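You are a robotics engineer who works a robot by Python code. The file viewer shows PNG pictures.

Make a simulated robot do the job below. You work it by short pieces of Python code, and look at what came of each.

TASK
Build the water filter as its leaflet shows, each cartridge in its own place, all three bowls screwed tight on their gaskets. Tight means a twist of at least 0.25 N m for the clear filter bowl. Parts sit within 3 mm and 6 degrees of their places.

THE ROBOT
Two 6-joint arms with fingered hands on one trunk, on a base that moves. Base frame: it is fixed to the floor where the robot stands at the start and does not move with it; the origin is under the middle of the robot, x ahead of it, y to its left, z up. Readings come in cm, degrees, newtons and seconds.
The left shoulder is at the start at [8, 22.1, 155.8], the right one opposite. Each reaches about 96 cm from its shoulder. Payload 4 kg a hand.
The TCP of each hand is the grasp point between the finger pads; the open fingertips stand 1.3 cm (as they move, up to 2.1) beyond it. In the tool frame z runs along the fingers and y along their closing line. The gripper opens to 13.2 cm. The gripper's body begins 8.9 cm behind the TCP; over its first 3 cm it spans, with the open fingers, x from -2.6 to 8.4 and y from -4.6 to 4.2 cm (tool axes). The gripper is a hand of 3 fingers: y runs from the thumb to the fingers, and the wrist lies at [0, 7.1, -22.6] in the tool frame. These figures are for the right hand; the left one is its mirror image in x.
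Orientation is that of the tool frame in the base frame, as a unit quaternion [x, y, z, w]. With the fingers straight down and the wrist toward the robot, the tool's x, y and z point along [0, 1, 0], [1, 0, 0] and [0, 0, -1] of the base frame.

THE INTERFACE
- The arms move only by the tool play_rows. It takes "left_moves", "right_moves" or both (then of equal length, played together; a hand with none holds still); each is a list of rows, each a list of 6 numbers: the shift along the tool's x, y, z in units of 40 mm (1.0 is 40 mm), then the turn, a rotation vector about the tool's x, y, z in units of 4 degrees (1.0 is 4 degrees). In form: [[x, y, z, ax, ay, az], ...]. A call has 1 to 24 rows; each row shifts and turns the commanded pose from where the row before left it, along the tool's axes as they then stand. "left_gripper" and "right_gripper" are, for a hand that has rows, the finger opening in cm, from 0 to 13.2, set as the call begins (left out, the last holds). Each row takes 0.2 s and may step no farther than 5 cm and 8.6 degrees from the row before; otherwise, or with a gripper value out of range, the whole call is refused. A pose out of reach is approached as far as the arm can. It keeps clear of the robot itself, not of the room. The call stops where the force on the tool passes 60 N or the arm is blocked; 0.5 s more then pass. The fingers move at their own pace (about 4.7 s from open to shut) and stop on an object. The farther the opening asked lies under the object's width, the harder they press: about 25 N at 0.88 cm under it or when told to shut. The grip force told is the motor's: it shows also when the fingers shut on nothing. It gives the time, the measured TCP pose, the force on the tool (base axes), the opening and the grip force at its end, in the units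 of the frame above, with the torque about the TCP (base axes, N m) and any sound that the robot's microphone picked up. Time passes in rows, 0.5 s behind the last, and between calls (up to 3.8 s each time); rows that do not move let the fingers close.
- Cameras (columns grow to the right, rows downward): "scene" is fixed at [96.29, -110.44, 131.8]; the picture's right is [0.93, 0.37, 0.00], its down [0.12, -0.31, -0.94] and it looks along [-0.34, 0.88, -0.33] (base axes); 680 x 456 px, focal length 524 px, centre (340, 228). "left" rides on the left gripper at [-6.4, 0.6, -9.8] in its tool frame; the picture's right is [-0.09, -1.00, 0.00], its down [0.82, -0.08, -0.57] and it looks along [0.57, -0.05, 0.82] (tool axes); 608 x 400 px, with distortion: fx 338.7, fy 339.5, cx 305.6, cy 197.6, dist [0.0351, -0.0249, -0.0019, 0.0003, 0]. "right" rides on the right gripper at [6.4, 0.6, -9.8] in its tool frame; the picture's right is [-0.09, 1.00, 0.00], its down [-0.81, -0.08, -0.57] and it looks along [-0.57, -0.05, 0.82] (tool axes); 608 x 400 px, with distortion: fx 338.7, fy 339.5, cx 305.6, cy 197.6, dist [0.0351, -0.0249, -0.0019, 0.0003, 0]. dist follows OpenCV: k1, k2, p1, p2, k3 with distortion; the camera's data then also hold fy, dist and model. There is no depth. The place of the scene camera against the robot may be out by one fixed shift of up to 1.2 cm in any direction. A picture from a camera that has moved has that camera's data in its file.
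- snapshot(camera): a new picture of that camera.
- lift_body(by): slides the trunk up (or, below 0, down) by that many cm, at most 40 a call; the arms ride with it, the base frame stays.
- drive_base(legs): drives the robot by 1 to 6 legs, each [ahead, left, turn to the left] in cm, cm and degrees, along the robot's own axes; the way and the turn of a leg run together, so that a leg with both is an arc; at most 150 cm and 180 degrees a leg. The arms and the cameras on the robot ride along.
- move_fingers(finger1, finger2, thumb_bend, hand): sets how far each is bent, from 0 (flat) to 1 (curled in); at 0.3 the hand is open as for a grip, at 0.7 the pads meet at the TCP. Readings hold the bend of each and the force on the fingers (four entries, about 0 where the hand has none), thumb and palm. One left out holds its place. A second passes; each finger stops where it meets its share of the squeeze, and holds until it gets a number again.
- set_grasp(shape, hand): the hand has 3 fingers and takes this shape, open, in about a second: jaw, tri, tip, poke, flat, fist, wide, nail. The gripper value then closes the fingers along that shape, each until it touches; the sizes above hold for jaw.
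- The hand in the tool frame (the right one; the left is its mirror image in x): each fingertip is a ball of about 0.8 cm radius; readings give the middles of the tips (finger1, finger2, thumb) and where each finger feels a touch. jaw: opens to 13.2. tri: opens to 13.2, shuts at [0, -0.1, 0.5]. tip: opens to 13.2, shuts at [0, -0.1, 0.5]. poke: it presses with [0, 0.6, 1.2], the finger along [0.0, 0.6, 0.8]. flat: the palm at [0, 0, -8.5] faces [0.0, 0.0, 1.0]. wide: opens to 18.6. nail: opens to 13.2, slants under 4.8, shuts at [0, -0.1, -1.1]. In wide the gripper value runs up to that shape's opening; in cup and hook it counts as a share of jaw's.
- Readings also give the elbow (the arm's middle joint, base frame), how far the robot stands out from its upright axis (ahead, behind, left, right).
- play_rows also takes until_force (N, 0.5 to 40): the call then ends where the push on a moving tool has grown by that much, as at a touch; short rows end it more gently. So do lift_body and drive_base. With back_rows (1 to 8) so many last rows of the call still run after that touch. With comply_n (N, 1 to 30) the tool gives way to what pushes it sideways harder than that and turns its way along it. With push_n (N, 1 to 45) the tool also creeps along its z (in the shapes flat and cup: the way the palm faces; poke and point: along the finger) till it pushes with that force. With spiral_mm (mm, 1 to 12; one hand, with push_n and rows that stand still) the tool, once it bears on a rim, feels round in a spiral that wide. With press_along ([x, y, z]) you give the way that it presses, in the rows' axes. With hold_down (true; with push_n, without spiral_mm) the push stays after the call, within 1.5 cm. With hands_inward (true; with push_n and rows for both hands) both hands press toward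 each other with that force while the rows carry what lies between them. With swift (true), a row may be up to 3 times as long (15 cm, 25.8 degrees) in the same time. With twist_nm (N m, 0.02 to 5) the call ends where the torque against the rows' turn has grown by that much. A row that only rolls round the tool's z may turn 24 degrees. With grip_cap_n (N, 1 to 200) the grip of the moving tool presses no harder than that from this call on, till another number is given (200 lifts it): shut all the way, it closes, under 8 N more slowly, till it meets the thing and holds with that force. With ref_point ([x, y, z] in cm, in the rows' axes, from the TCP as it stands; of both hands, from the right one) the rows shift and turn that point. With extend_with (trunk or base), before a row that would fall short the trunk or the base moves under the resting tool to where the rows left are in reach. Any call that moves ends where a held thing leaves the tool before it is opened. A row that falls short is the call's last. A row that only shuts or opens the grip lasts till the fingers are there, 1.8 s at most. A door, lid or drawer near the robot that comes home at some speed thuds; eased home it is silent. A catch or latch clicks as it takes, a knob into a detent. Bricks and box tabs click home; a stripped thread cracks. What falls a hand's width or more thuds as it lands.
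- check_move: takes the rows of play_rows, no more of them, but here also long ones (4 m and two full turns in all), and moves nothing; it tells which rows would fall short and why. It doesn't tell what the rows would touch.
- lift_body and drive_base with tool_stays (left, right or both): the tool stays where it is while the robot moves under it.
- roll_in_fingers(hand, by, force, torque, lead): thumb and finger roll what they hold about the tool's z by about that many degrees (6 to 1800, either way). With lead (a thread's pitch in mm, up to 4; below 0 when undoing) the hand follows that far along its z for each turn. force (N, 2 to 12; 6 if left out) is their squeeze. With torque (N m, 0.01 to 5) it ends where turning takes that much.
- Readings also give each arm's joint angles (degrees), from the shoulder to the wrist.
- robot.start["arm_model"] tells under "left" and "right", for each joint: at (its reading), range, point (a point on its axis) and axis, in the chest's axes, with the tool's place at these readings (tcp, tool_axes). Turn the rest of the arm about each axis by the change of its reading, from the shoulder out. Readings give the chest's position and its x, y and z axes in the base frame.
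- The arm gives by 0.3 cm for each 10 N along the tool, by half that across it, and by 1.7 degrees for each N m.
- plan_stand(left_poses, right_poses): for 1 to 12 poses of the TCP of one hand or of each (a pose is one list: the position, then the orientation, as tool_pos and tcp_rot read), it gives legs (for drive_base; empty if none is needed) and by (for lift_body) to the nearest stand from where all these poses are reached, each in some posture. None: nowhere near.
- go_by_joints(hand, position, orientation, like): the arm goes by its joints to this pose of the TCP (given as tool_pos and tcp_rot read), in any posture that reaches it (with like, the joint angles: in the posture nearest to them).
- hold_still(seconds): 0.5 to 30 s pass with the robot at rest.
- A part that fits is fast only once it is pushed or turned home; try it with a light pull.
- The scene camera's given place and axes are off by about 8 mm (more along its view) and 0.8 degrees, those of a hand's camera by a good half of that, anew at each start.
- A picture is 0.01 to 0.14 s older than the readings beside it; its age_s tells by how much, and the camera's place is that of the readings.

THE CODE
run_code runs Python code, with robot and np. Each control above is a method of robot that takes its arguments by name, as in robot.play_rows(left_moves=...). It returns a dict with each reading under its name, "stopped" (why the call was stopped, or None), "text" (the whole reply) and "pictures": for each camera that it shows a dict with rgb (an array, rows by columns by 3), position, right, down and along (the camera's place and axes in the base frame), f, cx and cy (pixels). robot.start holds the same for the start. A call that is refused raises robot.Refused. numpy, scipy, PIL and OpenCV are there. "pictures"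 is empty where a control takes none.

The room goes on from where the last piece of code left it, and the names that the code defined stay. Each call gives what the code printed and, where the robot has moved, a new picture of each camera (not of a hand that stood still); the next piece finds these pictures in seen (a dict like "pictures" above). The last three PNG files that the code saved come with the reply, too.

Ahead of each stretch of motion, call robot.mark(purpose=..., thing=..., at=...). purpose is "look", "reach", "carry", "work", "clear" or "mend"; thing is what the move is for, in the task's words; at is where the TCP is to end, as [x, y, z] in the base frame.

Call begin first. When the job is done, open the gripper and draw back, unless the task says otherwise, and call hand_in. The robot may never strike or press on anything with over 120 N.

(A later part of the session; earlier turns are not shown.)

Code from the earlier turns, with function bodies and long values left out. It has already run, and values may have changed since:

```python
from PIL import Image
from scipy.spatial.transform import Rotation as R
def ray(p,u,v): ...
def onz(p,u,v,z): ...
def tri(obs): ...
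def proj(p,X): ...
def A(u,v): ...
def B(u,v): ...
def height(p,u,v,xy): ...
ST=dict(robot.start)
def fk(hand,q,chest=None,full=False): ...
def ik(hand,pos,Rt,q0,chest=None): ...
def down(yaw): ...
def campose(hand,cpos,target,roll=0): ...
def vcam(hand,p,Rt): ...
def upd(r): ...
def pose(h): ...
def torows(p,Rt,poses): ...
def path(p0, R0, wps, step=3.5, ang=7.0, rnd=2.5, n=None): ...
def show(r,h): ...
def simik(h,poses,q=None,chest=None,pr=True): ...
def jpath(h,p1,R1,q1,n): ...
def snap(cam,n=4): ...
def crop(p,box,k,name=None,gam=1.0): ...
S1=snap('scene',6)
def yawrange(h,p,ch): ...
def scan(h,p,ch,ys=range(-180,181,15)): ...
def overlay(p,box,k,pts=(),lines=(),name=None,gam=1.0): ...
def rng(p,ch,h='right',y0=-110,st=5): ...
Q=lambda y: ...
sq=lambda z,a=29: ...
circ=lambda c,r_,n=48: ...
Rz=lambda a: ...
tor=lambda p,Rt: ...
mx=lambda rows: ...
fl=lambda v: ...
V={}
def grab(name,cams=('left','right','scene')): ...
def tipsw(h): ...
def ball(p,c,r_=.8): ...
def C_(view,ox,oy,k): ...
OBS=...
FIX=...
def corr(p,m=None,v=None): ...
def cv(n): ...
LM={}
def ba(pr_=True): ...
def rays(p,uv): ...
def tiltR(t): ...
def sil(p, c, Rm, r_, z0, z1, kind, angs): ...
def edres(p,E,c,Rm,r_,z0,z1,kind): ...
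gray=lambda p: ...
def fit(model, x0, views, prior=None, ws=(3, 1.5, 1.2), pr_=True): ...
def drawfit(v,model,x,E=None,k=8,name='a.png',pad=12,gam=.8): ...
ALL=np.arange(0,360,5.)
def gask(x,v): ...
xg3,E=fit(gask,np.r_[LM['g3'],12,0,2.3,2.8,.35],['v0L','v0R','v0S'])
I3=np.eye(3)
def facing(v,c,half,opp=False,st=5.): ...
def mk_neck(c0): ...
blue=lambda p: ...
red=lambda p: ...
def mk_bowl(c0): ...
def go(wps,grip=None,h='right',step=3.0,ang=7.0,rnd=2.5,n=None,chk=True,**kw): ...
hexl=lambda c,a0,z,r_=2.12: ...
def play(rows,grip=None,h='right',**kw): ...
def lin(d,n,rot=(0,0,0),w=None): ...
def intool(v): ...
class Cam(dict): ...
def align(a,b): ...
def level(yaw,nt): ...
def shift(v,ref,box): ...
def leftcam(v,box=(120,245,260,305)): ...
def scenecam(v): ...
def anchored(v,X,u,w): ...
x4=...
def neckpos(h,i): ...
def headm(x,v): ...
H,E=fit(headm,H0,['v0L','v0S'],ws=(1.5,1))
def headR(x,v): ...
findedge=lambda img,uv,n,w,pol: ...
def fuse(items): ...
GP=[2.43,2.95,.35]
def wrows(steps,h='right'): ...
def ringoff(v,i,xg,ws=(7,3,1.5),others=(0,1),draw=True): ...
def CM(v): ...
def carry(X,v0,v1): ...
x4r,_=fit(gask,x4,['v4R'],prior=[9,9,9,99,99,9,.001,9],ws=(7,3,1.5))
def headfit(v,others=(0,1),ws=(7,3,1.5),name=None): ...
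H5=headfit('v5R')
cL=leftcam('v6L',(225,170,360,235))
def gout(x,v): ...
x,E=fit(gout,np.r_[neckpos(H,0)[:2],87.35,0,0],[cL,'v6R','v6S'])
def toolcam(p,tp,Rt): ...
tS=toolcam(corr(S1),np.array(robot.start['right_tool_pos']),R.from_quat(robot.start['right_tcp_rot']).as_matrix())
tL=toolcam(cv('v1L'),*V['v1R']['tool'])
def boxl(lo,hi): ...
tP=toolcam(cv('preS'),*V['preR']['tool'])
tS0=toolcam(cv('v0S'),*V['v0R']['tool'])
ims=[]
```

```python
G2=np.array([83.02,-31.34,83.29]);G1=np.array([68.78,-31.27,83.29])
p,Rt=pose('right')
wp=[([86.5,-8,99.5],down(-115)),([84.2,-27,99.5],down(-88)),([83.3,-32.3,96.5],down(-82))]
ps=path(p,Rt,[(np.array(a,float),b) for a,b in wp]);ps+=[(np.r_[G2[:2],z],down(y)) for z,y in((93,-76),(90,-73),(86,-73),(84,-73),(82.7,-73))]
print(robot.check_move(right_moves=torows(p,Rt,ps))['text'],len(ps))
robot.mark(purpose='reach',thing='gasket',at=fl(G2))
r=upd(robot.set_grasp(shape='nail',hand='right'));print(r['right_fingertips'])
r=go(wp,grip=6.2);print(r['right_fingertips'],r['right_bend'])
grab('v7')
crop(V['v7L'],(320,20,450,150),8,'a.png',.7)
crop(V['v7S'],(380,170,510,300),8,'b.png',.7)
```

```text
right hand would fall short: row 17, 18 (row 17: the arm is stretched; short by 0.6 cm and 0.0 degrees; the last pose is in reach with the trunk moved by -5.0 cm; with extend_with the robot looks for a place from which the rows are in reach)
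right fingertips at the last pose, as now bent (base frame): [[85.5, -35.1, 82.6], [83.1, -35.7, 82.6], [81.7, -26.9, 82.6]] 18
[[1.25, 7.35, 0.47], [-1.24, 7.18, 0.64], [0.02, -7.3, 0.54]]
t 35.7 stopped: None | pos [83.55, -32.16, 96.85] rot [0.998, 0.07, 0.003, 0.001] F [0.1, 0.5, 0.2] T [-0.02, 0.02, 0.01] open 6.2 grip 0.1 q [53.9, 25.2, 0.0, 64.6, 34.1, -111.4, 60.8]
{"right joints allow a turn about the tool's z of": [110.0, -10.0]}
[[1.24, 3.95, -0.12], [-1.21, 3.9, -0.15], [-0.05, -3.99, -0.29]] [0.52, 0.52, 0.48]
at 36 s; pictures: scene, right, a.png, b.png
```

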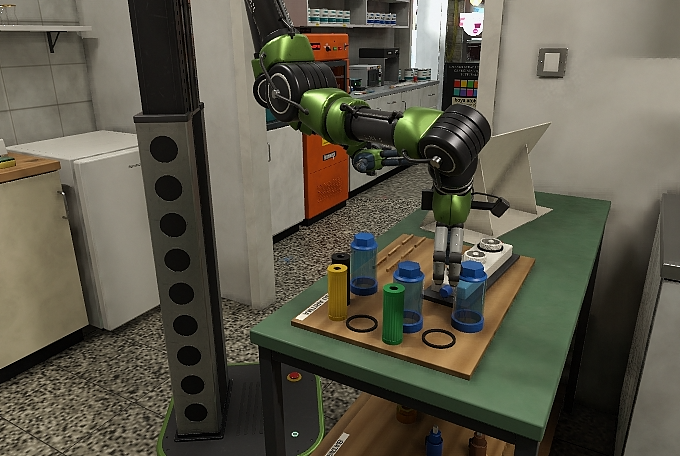

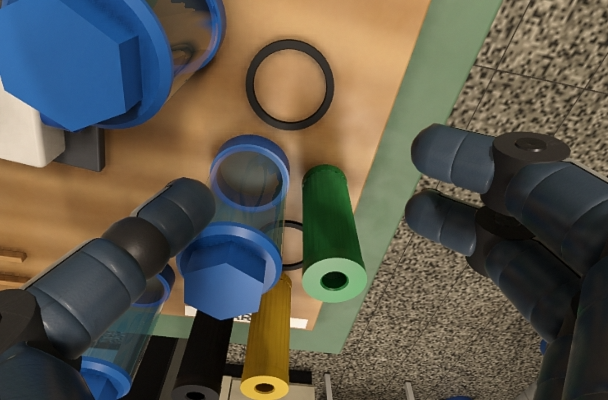

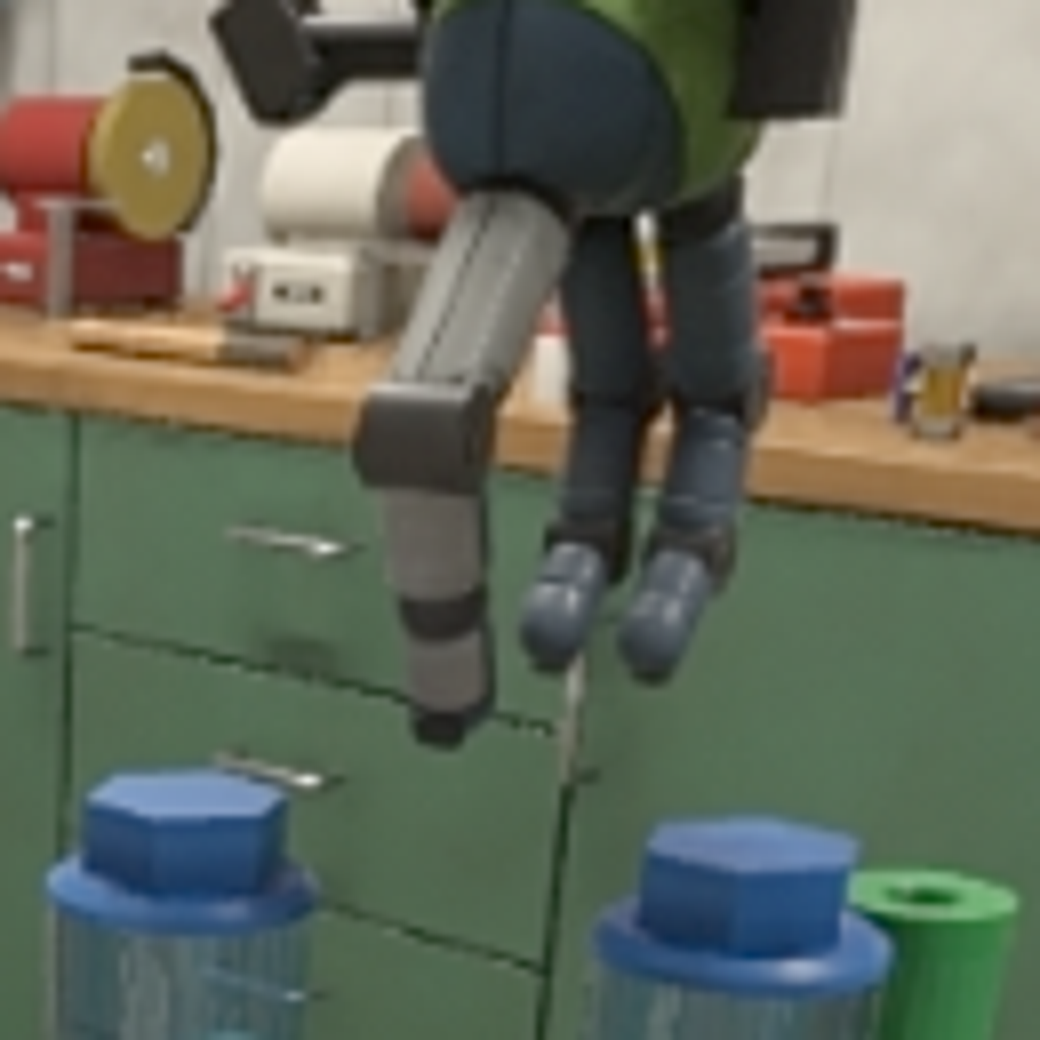

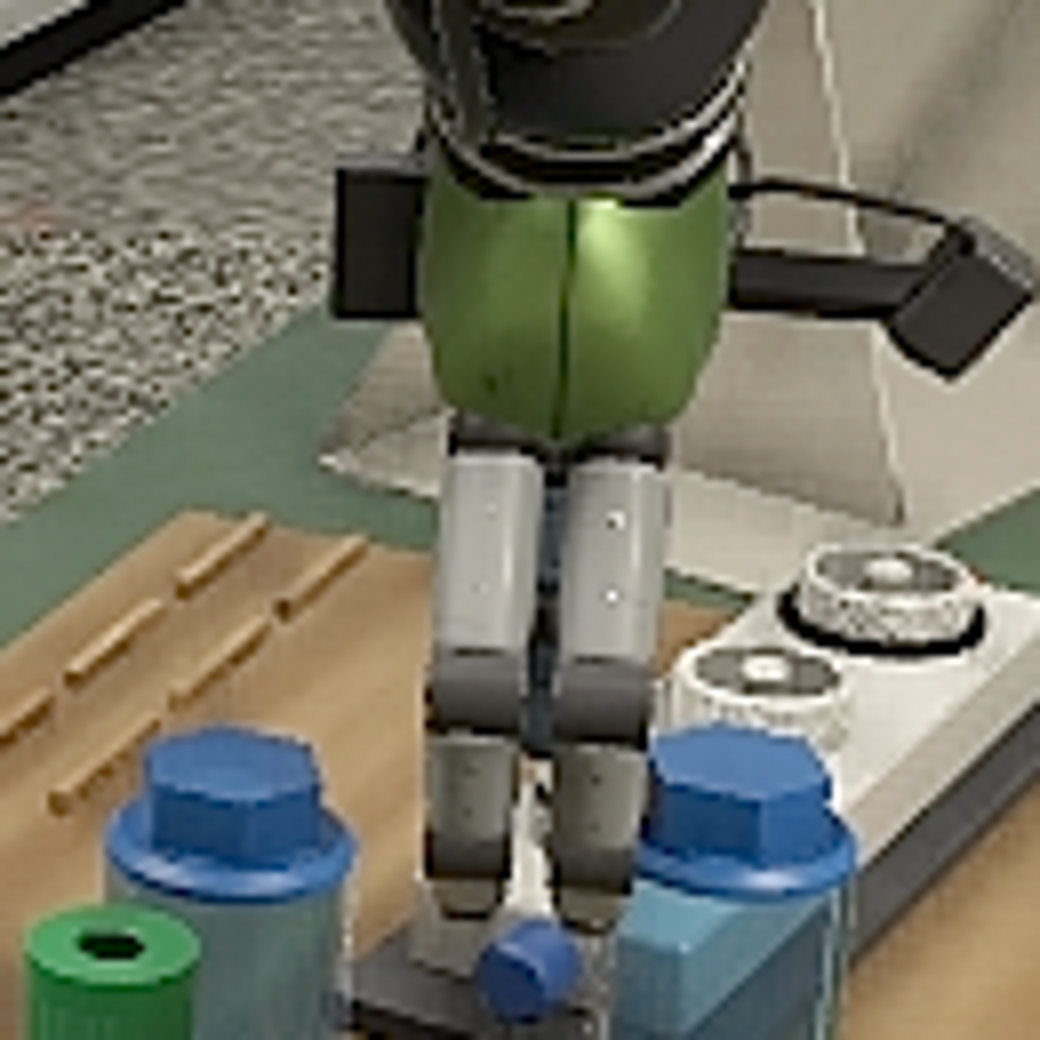

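```python
xg2,E=fit(gask,np.r_[G2,0,0,GP],['v7R'],prior=[9,9,.05,.001,.001,.01,.01,.01],ws=(4,2,1.2))
sat=lambda p:p['rgb'].astype(float).sum(2)/3
def ctop(x,v): return [(x[:3],I3,x[3],0,0,'in',ALL,1,sat),(x[:3],I3,x[4],0,0,'out',ALL,0,sat)]
for n in('grn','yel'):
    x,E=fit(ctop,np.r_[LM[n],.65,1.7],['v7R','v0L','v0S'],ws=(3,1.5,1));print(n,x[:3]-LM[n])
    if n=='grn': drawfit('v7R',ctop,x,E,8,'b.png')
BP={'A':np.array([64.46,-17.72]),'B':np.array([76.57,-28.6]),'C':np.array([86.85,-24.55])}
overlay(cv('v7R'),(0,0,400,400),3,[LM['grn'],LM['yel'],LM['blk'],LM['B'],LM['C']],[circ(np.r_[BP[n],z],r_) for n in 'BC' for z,r_ in((93.3,2.73),(84.66,2.86),(95.1,2.12))],'a.png')
Rg=down(-73)
for n in 'BC': print(n,Rg.T@(np.r_[BP[n],83.3]-G2))
```

```text
fit [ 82.76 -31.25  83.29   0.     0.     2.43   2.95   0.35] n 152 med 0.08
fit [ 75.51 -34.39  93.13   0.69   1.8 ] n 292 med 0.19
grn [ 0.02  0.08 -0.03]
fit [ 63.57 -30.2   93.12   0.68   1.84] n 310 med 0.24
yel [-0.03  0.08 -0.03]
B [-5.37 -4.51 -0.01]
C [ 5.65 -5.37 -0.01]
at 36 s; pictures: b.png, a.png
```

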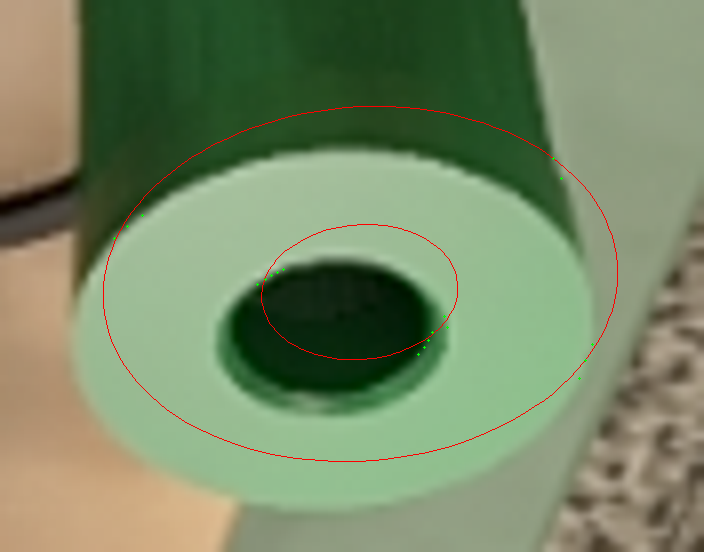

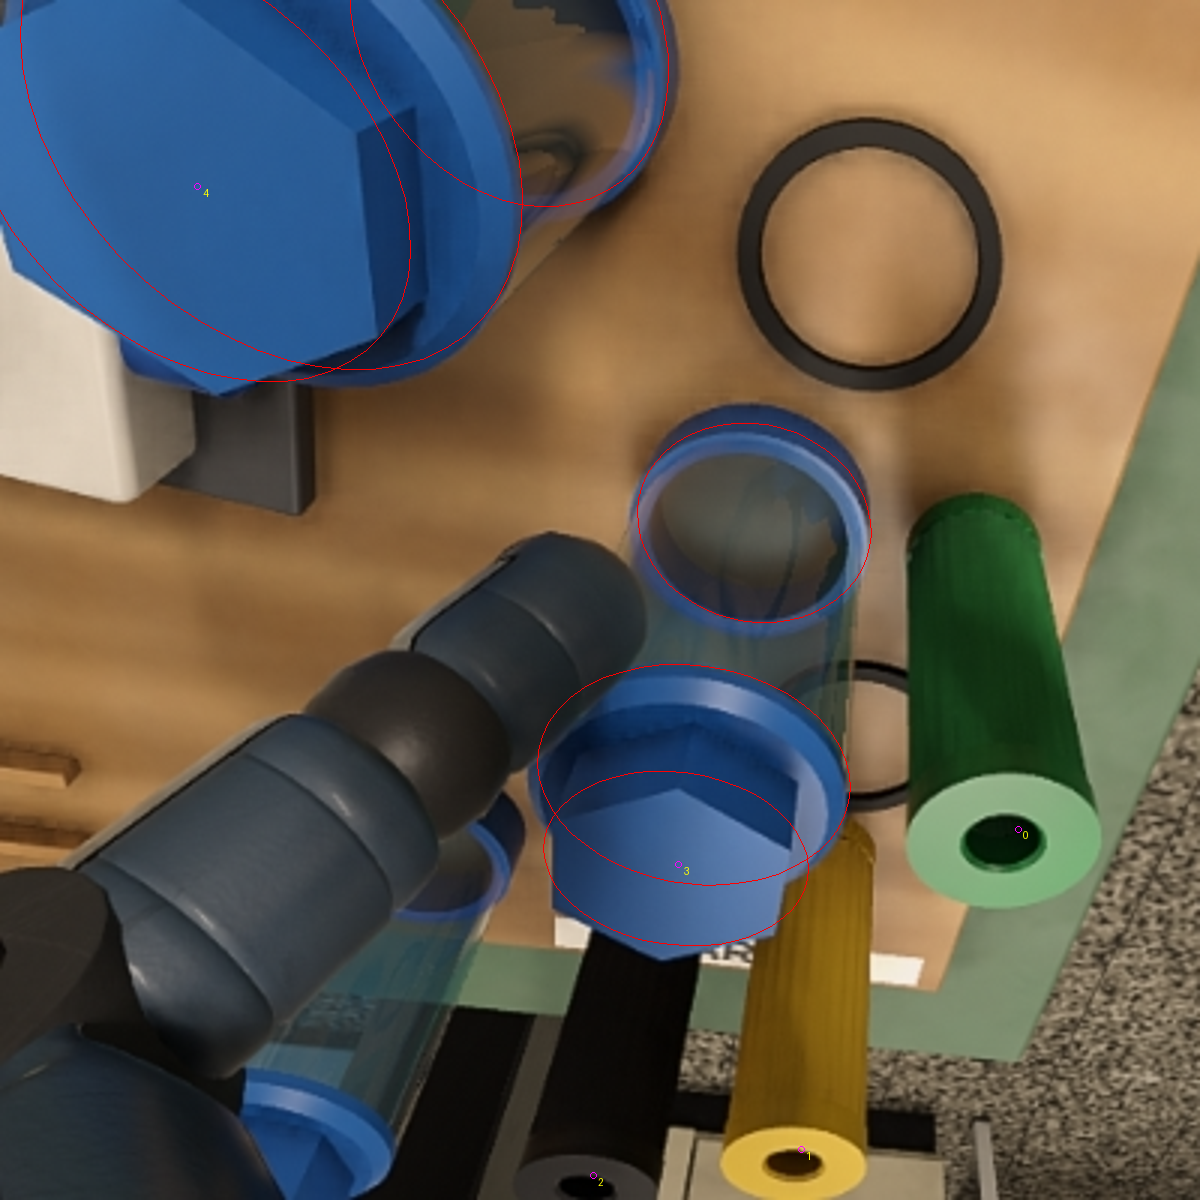

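```python
def denoise(v):
    p=V[v]
    if p['cam']=='right' and not p.get('dn'):
        tp,Rt=p['tool'];off=Rt@np.array([6.42,.58,-9.8]);m=(p['position']-off+tp)/2;p['position']=m+off;p['tool']=(m,Rt);p['dn']=True
def cobs(v,X,s=.5): return (v,*proj(cv(v),X)[0],s)
x1,_=fit(gask,xg3,['v1R'],prior=[9,9,9,99,99,.01,.01,.01],pr_=False)
R7=C_('v7R',0,0,3);R1=C_('v1R',0,0,3)
add=dict(grn=[R7(1004,840)],yel=[R7(793,1163)],blk=[R7(586,1187,.8)],g2=[cobs('v7R',xg2[:3])],B=[R7(671,880,.8)],g3=[cobs('v1R',x1[:3])],
 a1p=[R1(583,710)],a2p=[R1(747,784)],b1m=[R1(538,768)],b2m=[R1(697,842)],c1m=[R1(390,985)],c2m=[R1(530,1037)],bNL=[R1(538,1175),('v4R',405,353,1),('v6R',390,329,1)],
 N1=[C_('v4R',190,50,5)(646,581),C_('v5R',190,50,4)(531,497),('v6R',297,132,1)],N2=[C_('v4R',190,0,4)(1370,28,.8)],hc=[R7(122,497,2)])
OBS['g3']=[cobs(v,xg3[:3]) for v in('v0L','v0R','v0S')];OBS['g2']=[cobs(v,G2) for v in('v0L','v0S')];OBS['g1']=[cobs(v,G1) for v in('v0L','v0S')]
for k,o in add.items(): OBS[k]+=o
for v in V: denoise(v)
tp,Rt=V['v1R']['tool'];T1=tp+np.array([[1.2,4.52,.5],[-1.2,4.52,.5],[0,-4.62,.43]])@Rt.T
FIX+=[(T1[0],R1(1350,420,2)),(T1[1],R1(1320,605,2)),(T1[2],R1(525,582,2))]
ba()
for n in('N1','N2','N3','yel','blk','grn','A','B','C','g1','g2','bFR'): print(n,LM[n])
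_grab=grab
def grab(name,cams=('left','right','scene')):
    _grab(name,cams);denoise(name+'R');ST['right_tool_pos']=V[name+'R']['tool'][0]
```

```text
L0 rms 0.05 []
LF rms 0.2 []
v0L rms 0.48 []
v0R rms 0.45 []
v0S rms 0.37 []
v1R rms 0.39 []
v4R rms 0.19 []
v5R rms 0.13 []
v6R rms 0.32 []
v7R rms 0.28 []
{'left': array([-0.15, -0.07,  0.08,  0.11,  0.13,  0.22]), 'right': array([-0.23, -0.1 ,  0.57, -0.07,  0.52,  0.03]), 'scene': array([-0.37, -0.74, -0.56, -0.66, -0.08,  0.25])} [[0.11 0.1  0.1  0.14 0.14 0.13]
 [0.07 0.06 0.07 0.14 0.17 0.14]
 [0.28 0.28 0.33 0.14 0.15 0.16]]
{'L0': array([ 0.,  0.,  0.,  0., -0., -0.]), 'LF': array([-0.02, -0.01,  0.  , -0.02,  0.01, -0.03]), 'v0L': array([ 0.03,  0.  ,  0.01,  0.  , -0.02,  0.02]), 'v0R': array([ 0.01,  0.04,  0.03,  0.02,  0.03, -0.02]), 'v1R': array([-0.  ,  0.  , -0.05, -0.03, -0.02,  0.02]), 'v4R': array([ 0.05, -0.04, -0.02, -0.01, -0.01, -0.01]), 'v5R': array([-0.06,  0.01,  0.04,  0.01,  0.02,  0.  ]), 'v6R': array([0.02, 0.05, 0.02, 0.03, 0.02, 0.  ]), 'v7R': array([ 0.03, -0.02, -0.04, -0.01, -0.04,  0.02])}
N1 [87.18  4.75 89.01]
N2 [84.96 -3.75 89.01]
N3 [ 82.69 -12.19  89.01]
yel [ 63.53 -30.12  93.23]
blk [ 62.13 -24.85  93.22]
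grn [ 75.37 -34.21  93.22]
A [ 64.42 -17.69  95.13]
B [ 76.42 -28.51  95.14]
C [ 86.68 -24.46  95.13]
g1 [ 68.69 -31.16  83.4 ]
g2 [ 82.86 -31.26  83.4 ]
bFR [ 89.54 -39.78  83.24]
at 36 s; pictures: none, as the robot has not moved
```

```python
ZB=83.2;G2=LM['g2'].copy();G1=LM['g1'].copy()
H,_=fit(headm,np.r_[LM['N2'][:2],88.82,75.3,8.8,1.95],['v0L','v0S'],ws=(1.5,1))
robot.mark(purpose='reach',thing='gasket',at=fl(G2))
r=go([(np.r_[G2[:2],90.5],down(-73))],grip=5.6,step=2.2)
r=upd(robot.lift_body(by=-4,until_force=4));show(r,'right');print(r['right_fingertips'])
grab('v8')
x,E=fit(gask,np.r_[G2,0,0,GP],['v8R'],prior=[9,9,9,.001,.001,.01,.01,.01],ws=(5,2,1.2));p,Rt=pose('right');print(Rt.T@(x[:3]-p))
crop(V['v8L'],(320,40,450,200),7,'a.png',.7)
crop(V['v8S'],(370,220,510,360),8,'b.png',.7)
```

```text
fit [84.96 -3.72 88.81 75.53  8.8   1.92] n 390 med 0.19
t 37.3 stopped: None | pos [82.63, -31.16, 90.39] rot [0.989, 0.149, -0.002, 0.0] F [-1.1, 0.5, 0.2] T [-0.05, 0.02, 0.01] open 5.62 grip 0.0 q [52.6, 27.7, 0.0, 49.5, 29.0, -105.1, 47.3]
{"right joints allow a turn about the tool's z of": [120.0, -220.0]}
t 40.6 stopped: None | pos [82.59, -31.12, 86.36] rot [0.989, 0.149, -0.002, 0.0] F [-0.3, -0.5, -0.2] T [-0.01, 0.01, 0.02] open 5.59 grip 0.1 q [52.5, 27.8, 0.0, 49.5, 29.0, -105.0, 47.3]
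[[1.17, 3.61, -0.59], [-1.19, 3.6, -0.54], [0.0, -3.7, -0.71]]
fit [ 82.75 -31.25  83.37  -0.     0.     2.44   2.95   0.35] n 152 med 0.08
[0.04 0.11 3.07]
at 41 s; pictures: scene, right, left, a.png, b.png
```

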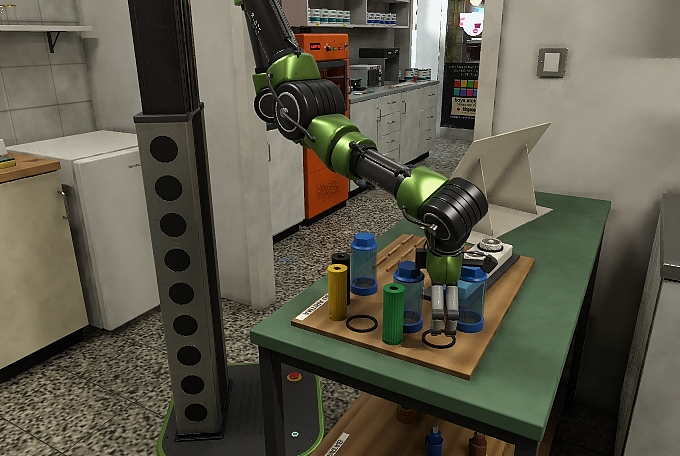

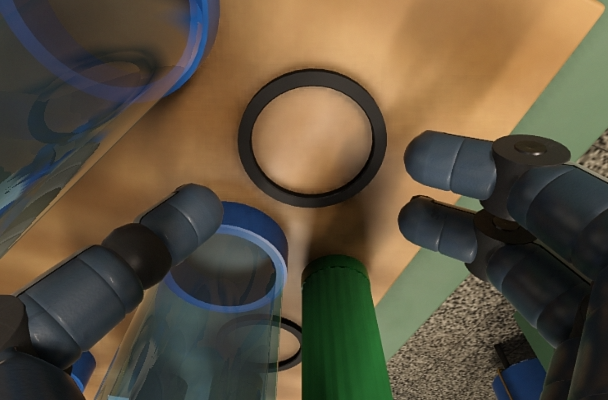

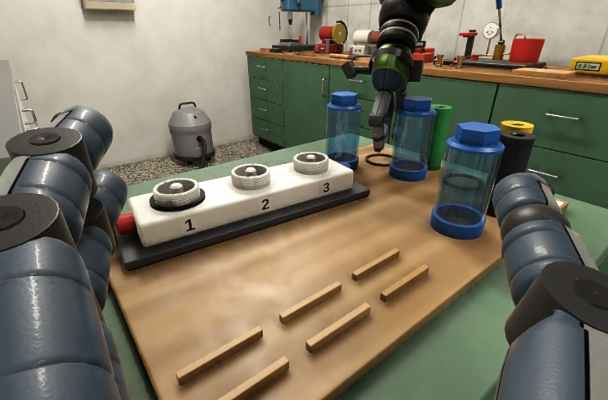

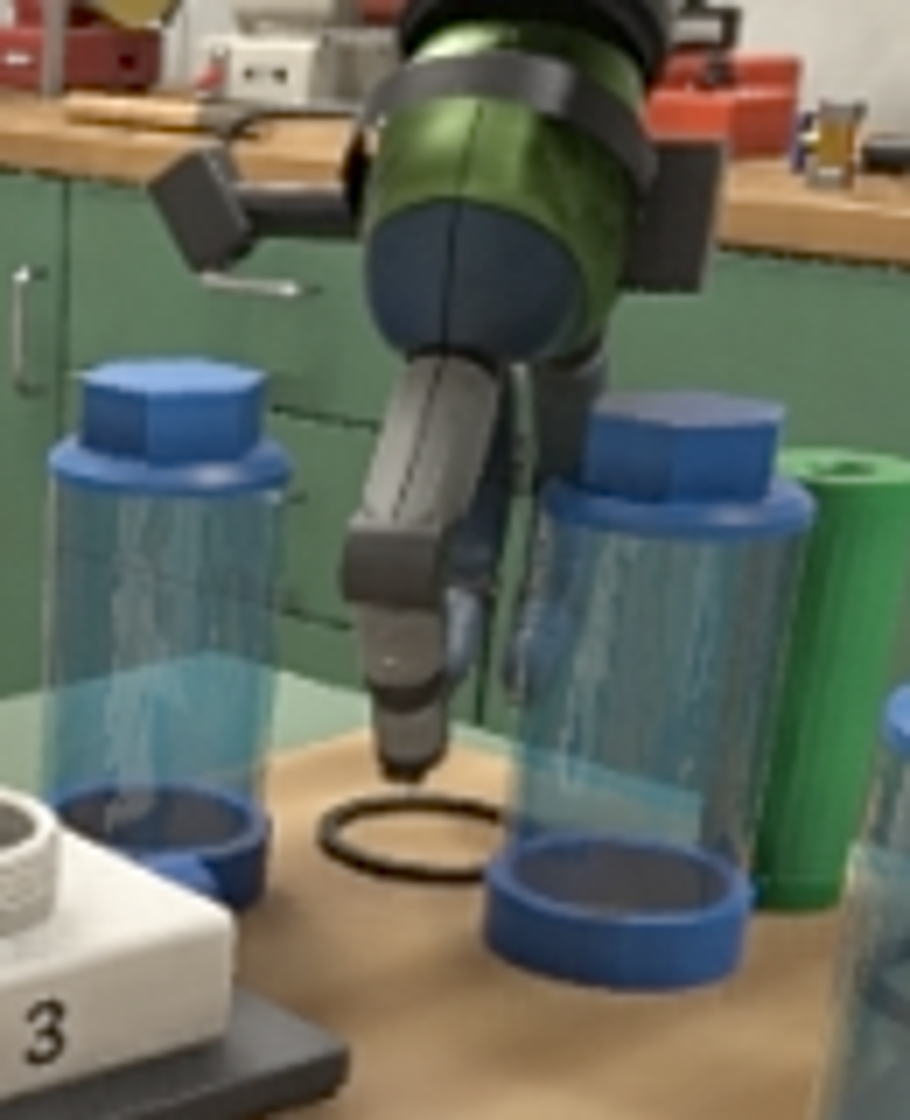

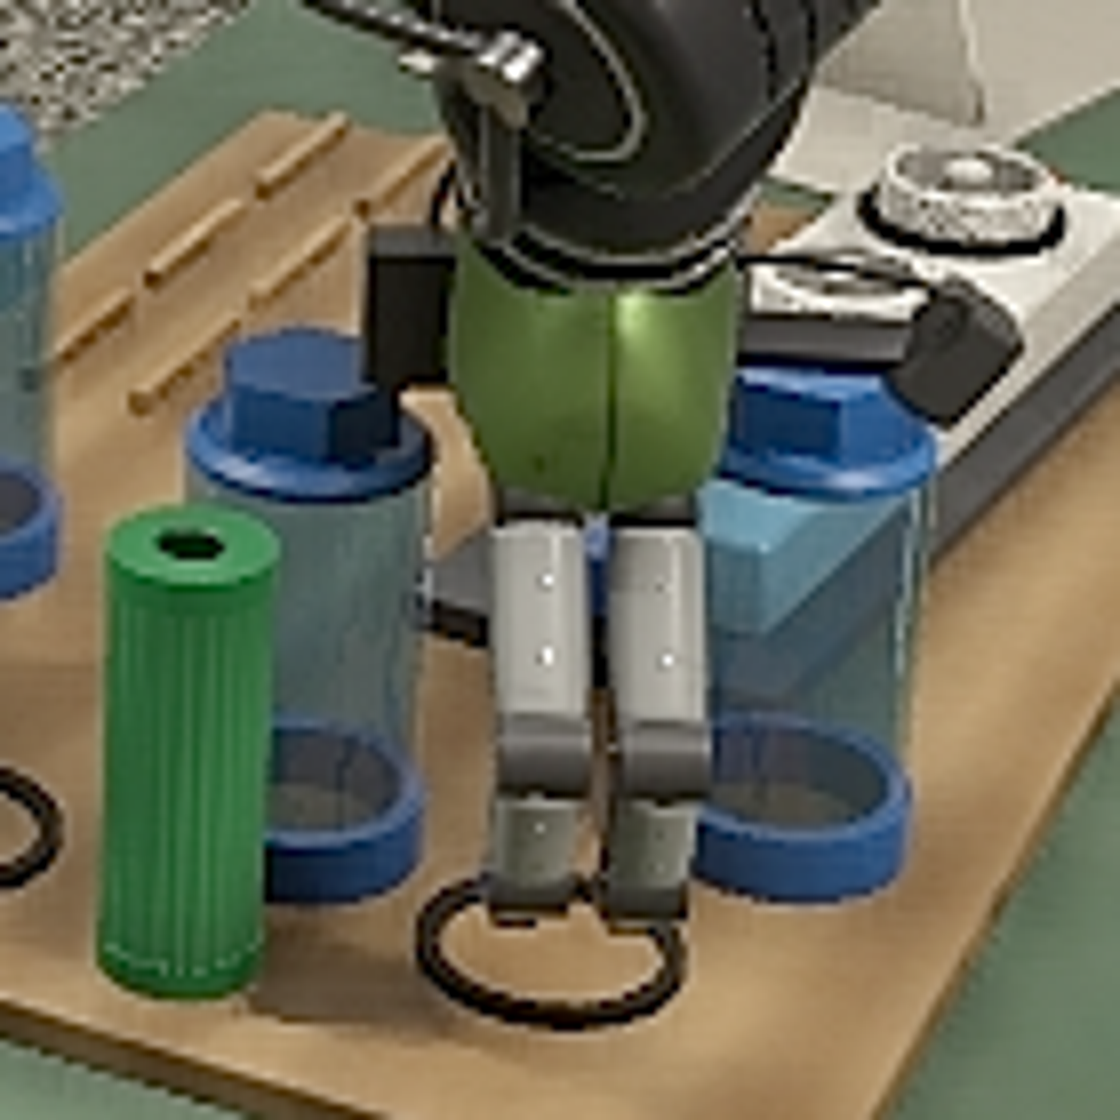

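```python
r=play(lin([.08,.08,3.0],6,w=[1,1.3,1.1,.6,.35,.25]),until_force=3)
grab('v9')
crop(V['v9L'],(340,100,430,190),10,'a.png',.7)
crop(V['v9R'],(150,70,500,280),4,'b.png',.7)
```

```text
t 42.9 stopped: stopped in row 6 (right hand): the force on the tool changed by as much as was asked; the commanded pose now lies on the row's line, as far along as the tool got | pos [82.79, -31.08, 83.56] rot [0.989, 0.148, -0.002, 0.0] F [-0.2, 0.5, 1.1] T [-0.05, -0.02, -0.05] open 5.58 grip 0.1 q [52.5, 31.3, 0.0, 38.2, 28.2, -98.3, 43.6]
tips [[1.17, 3.61, -0.59], [-1.19, 3.6, -0.54], [0.0, -3.7, -0.71]] ff [0.7, 0.1, 0.0, 0.0, 0.5, 0.0] {'right_touch': [[1.16, 3.42, 0.37], None, [0.02, -3.84, 0.43]], "right joints allow a turn about the tool's z of": [120.0, -40.0], 'stopped in row 6 (right hand)': "the force on the tool changed by as much as was asked; the commanded pose now lies on the row's line, as far along as the tool got"}
at 43 s; pictures: scene, right, a.png, b.png
```

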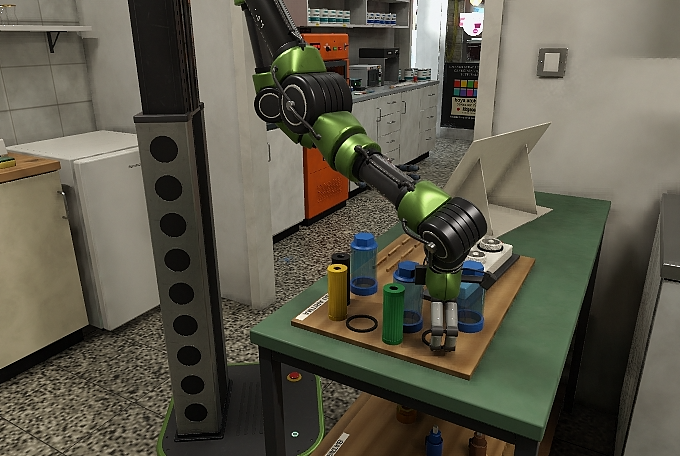

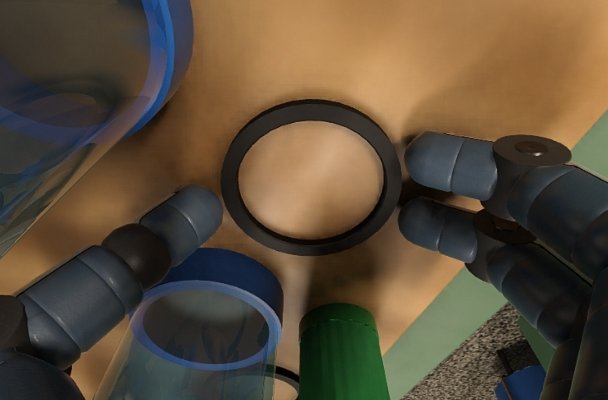

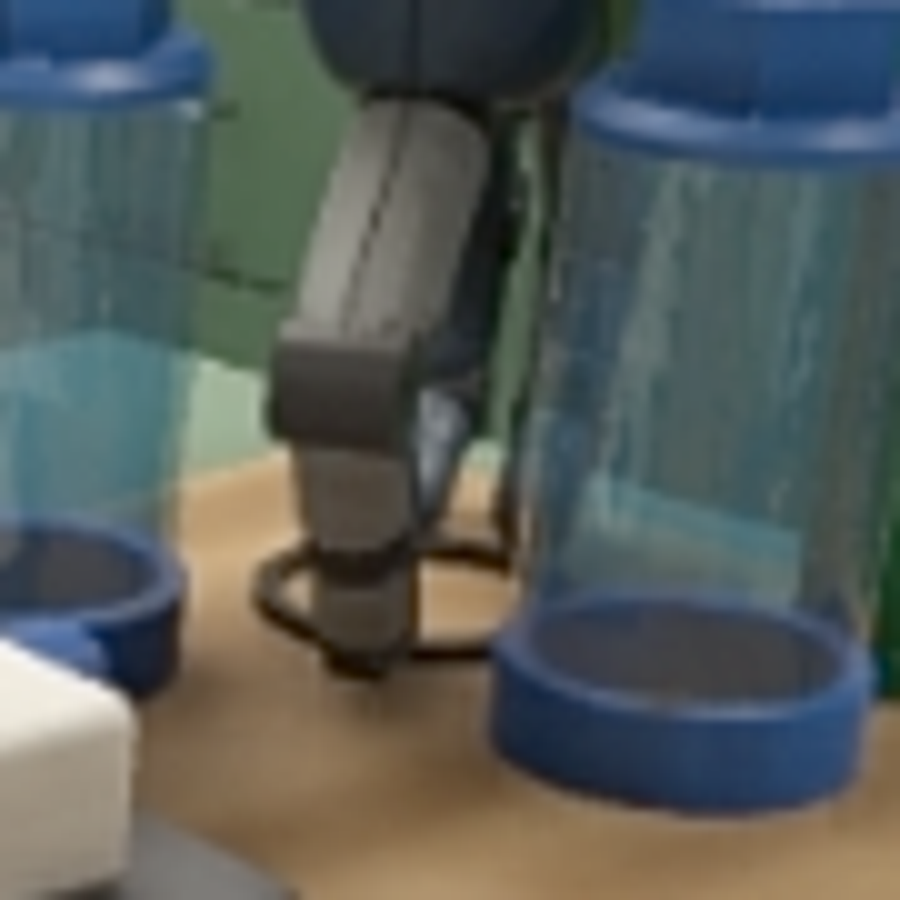

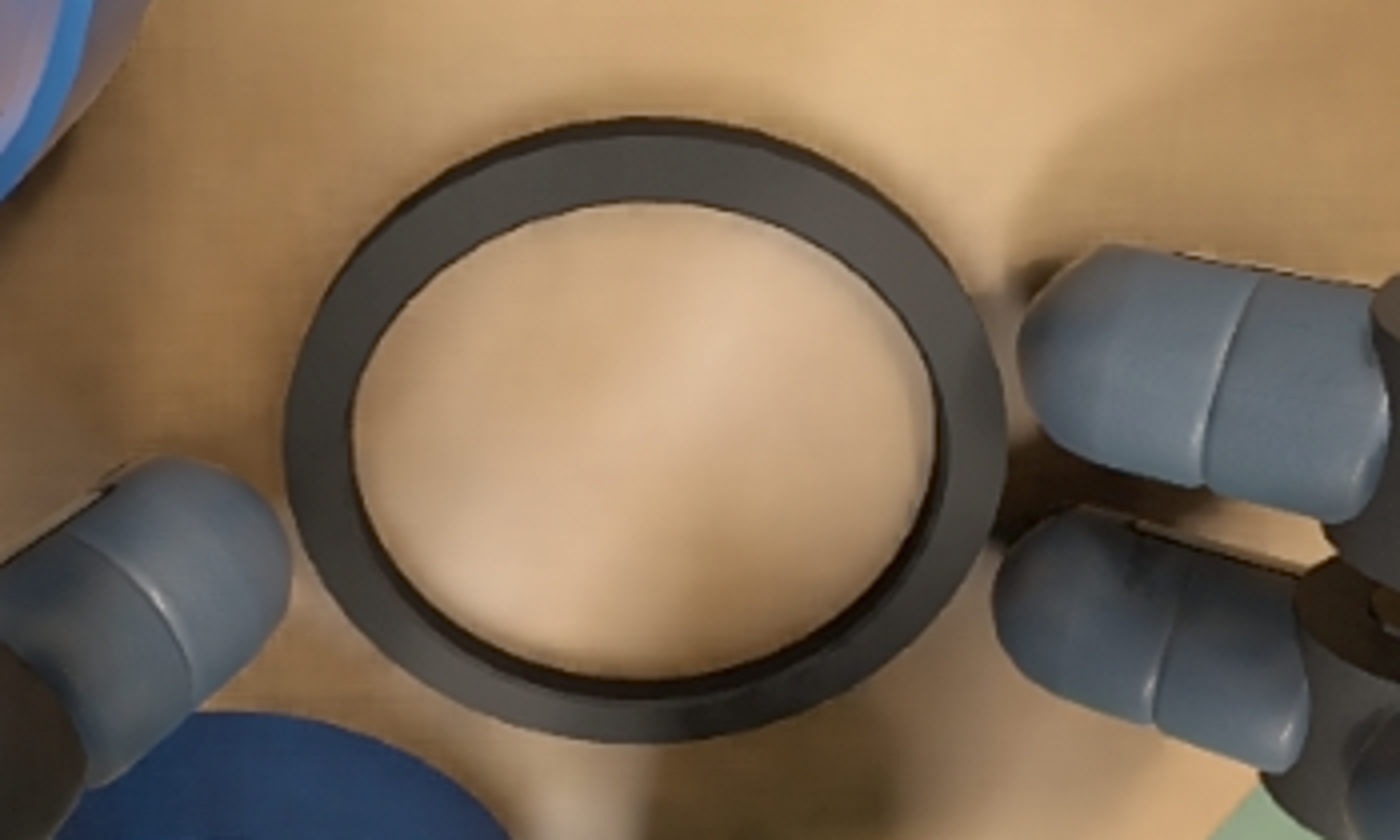

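```python
r=play(lin([0,.05,.7],4,w=[.6,1,1,.8]),grip=4.85,until_force=3)
r=play(np.zeros((5,6)),grip=0,grip_cap_n=5,push_n=3)
grab('v10')
crop(V['v10R'],(150,70,500,280),4,'b.png',.7)
```

```text
t 44.2 stopped: stopped in row 4 (right hand): the force on the tool changed by as much as was asked; the commanded pose now lies on the row's line, as far along as the tool got | pos [82.69, -31.3, 83.27] rot [0.989, 0.149, -0.002, -0.001] F [-1.0, 0.4, 0.4] T [0.0, 0.03, 0.02] open 5.22 grip 4.9 q [52.7, 31.8, 0.0, 37.0, 28.2, -97.7, 43.1]
tips [[1.16, 3.16, -0.76], [-1.27, 3.2, -0.79], [0.0, -3.22, -0.91]] ff [0.5, 0.4, 0.1, 0.0, 1.2, 0.1] {'right_touch': [[0.95, 2.7, -0.28], [-1.0, 2.74, -0.37], [-0.04, -2.78, -0.23]], "right joints allow a turn about the tool's z of": [120.0, -30.0], 'stopped in row 4 (right hand)': "the force on the tool changed by as much as was asked; the commanded pose now lies on the row's line, as far along as the tool got"}
t 46.3 stopped: None | pos [82.63, -31.16, 83.16] rot [0.989, 0.149, 0.0, -0.002] F [-0.3, -1.0, 2.7] T [0.1, 0.01, 0.02] open 4.4 grip 4.8 q [52.6, 32.1, 0.0, 36.1, 28.2, -97.3, 42.8]
tips [[1.29, 3.07, -1.12], [-1.23, 3.08, -1.04], [0.04, -3.0, -1.25]] ff [2.2, 2.5, 0.1, 0.0, 5.5, 0.1] {'left_mean force': [0.11, 0.13, -0.07], 'right_mean force': [-0.3, -0.52, 2.97], 'right_touch': [[0.76, 2.7, -0.3], [-0.72, 2.66, -0.32], [0.24, -3.07, -0.25]], "right joints allow a turn about the tool's z of": [120.0, -30.0]}
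at 46 s; pictures: scene, right, b.png
```

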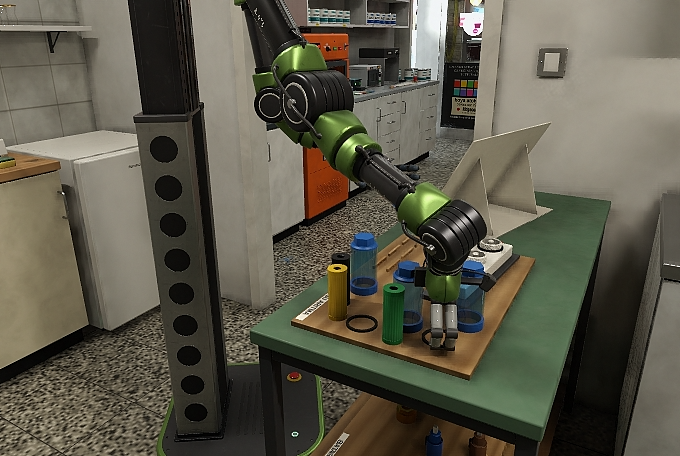

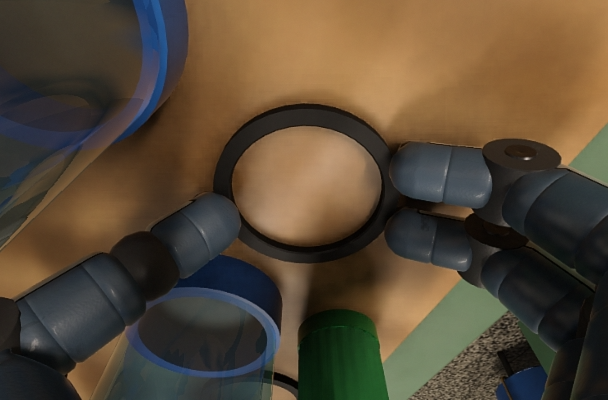

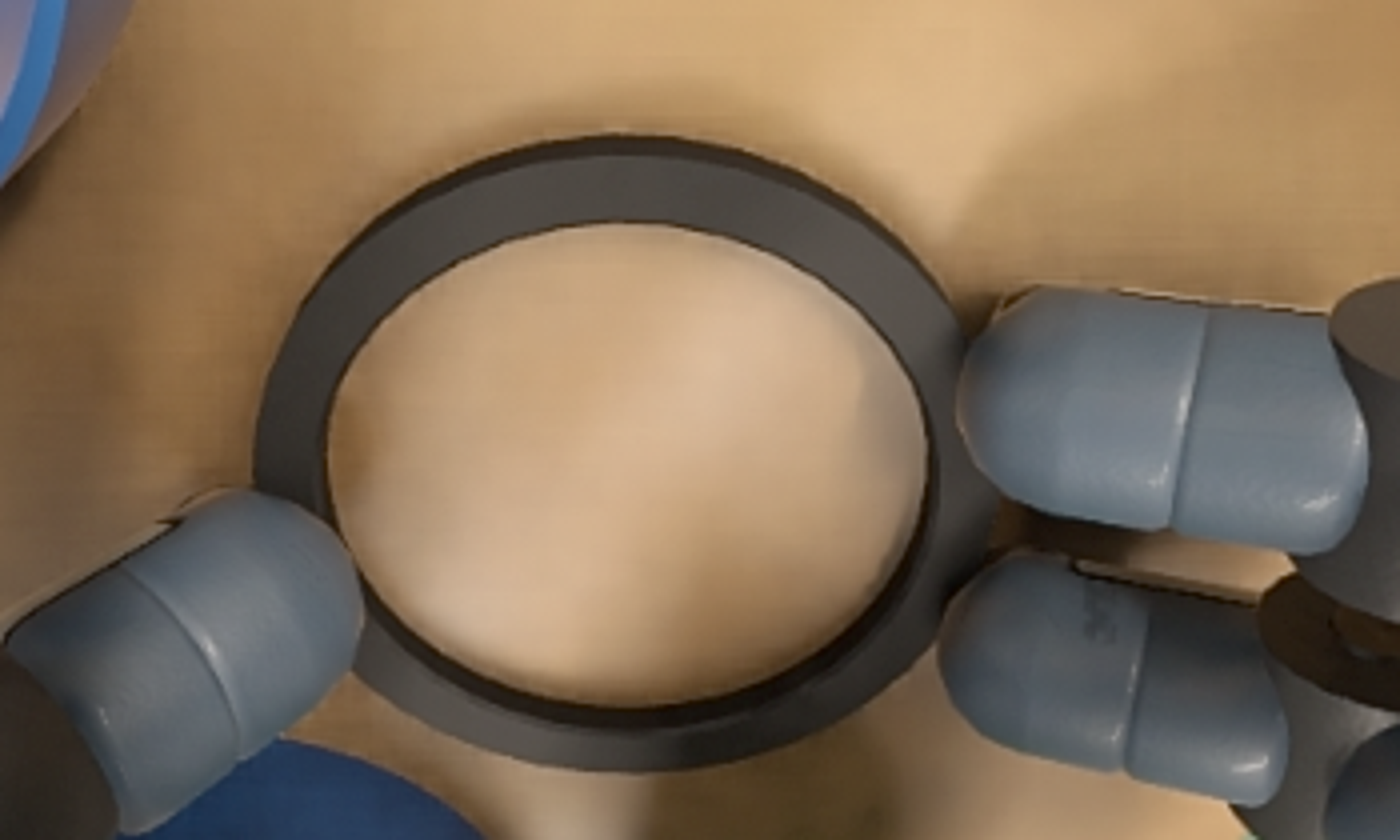

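```python
robot.mark(purpose='carry',thing='gasket',at=fl(neckpos(H,2)))
r=play(lin([0,0,-2.4],4,w=[.4,.6,.7,.7]))
grab('v11')
p,Rt=pose('right')
x11,E=fit(gask,np.r_[p+Rt@[0,-.2,-.25],0,0,GP],['v11R'],prior=[9,9,9,99,99,.01,.001,.01],ws=(7,3,1.5));print(Rt.T@(x11[:3]-p))
crop(V['v11R'],(150,70,500,280),3,'b.png',.7)
```

```text
t 47.6 stopped: None | pos [82.79, -31.16, 85.57] rot [0.989, 0.148, 0.0, 0.0] F [0.8, -0.2, -0.2] T [-0.01, 0.01, -0.01] open 4.39 grip 5.4 q [52.6, 28.8, 0.0, 46.2, 28.7, -103.1, 46.1]
tips [[1.29, 3.07, -1.12], [-1.23, 3.08, -1.04], [0.04, -3.0, -1.25]] ff [2.3, 2.1, 0.0, 0.0, 4.3, 0.0] {'right_touch': [[0.69, 2.71, -0.28], [-0.67, 2.61, -0.26], [0.39, -3.03, -0.24]], "right joints allow a turn about the tool's z of": [120.0, -220.0]}
fit [ 82.68 -31.03  85.81  -1.42  -0.62   2.44   2.95   0.35] n 134 med 0.13
[-0.05 -0.14 -0.22]
at 48 s; pictures: scene, right, b.png
```

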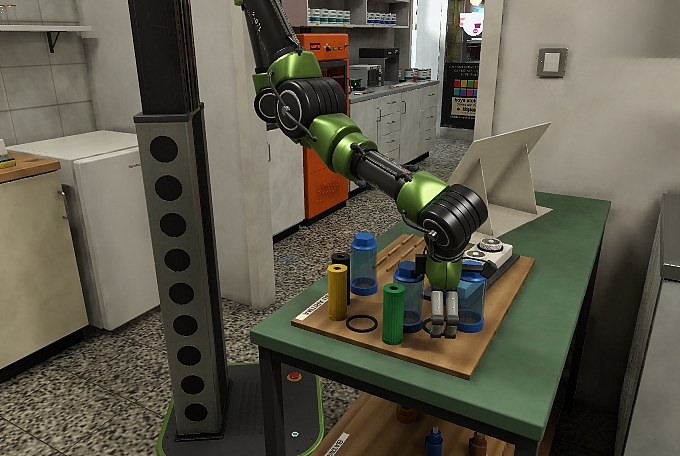

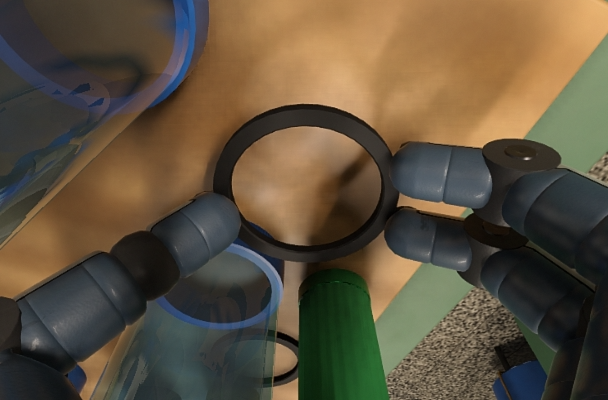

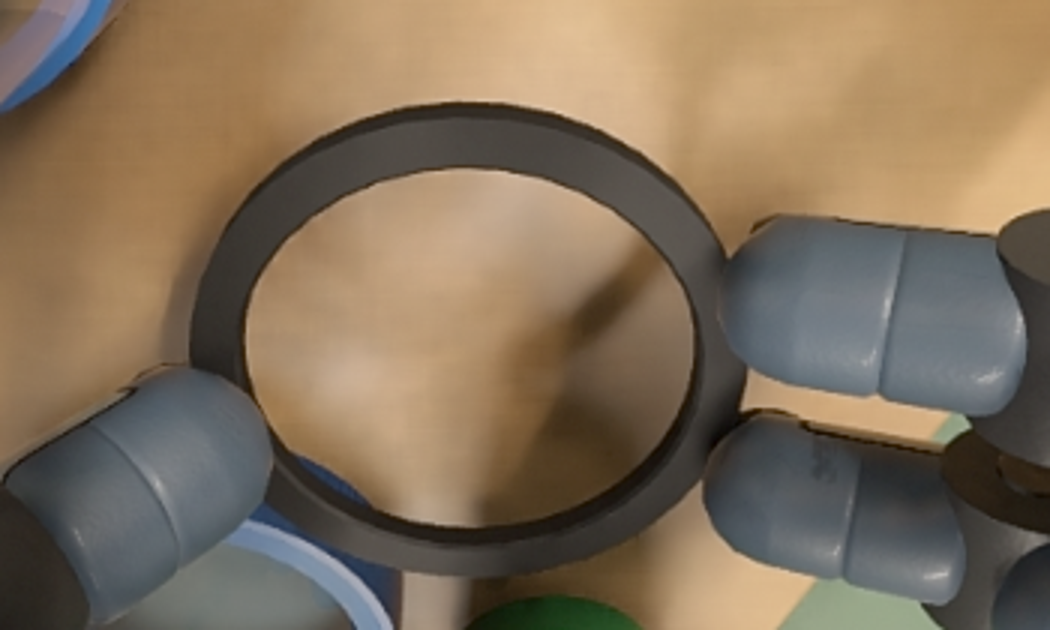

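```python
p,Rt=pose('right');ot=Rt.T@(x11[:3]-p);nt=Rt.T@tiltR(x11[3:5])[:,2]
Rd=level(-105,nt);tg=neckpos(H,1)+[0,0,1.2]-Rd@ot
robot.mark(purpose='carry',thing='gasket',at=fl(tg-[0,0,1.6]))
r=go([(np.r_[p[:2]+[.3,-.6],92.5],down(-78)),(np.r_[p[:2]+[.2,-.6],98],down(-90)),([83.5,-17,98],down(-99)),(tg+[0,-1,3],Rd),(tg,Rd)],step=2.3,rnd=2.2)
print(r['right_fingertips'])
grab('v12')
def hover_off(v,i,others,ot,lbox):
    p,Rt=pose('right')
    xr,E=fit(gask,np.r_[p+Rt@ot,0,0,2.44,2.955,.36],[v+'R'],prior=[9,9,9,99,99,.001,.001,.001],ws=(3,1.5))
    Hh=headfit(v+'R',others,name='c.png');o=xr[:3]-neckpos(Hh,i);print('R offset',o,'head vs map',Hh-H[:5]);return o,xr,Hh
o,xr,Hh=hover_off('v12',1,(0,1,2),ot,None)
crop(V['v12L'],(190,110,320,220),8,'a.png',.8)
```

```text
t 52.9 stopped: None | pos [84.94, -3.86, 89.55] rot [0.991, -0.131, 0.0, -0.014] F [-0.5, 0.0, 0.2] T [0.03, -0.03, -0.01] open 4.41 grip 5.1 q [22.7, 12.9, 0.0, 76.5, 40.2, -77.4, 103.8]
{'right_touch': [[0.73, 2.65, -0.31], [-0.69, 2.61, -0.2], [0.41, -2.93, -0.3]], "right joints allow a turn about the tool's z of": [50.0, -80.0]}
[[1.17, 3.04, -1.02], [-1.2, 3.11, -0.98], [0.04, -2.94, -1.33]]
fit [84.89 -3.79 89.79  1.15  0.35  2.44  2.95  0.36] n 139 med 0.11
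fit [84.95 -3.81 88.88 75.55] n 246 med 0.34
R offset [-0.06  0.02  0.9 ] head vs map [-0.02 -0.09  0.07  0.02  0.  ]
at 53 s; pictures: scene, right, c.png, a.png
```

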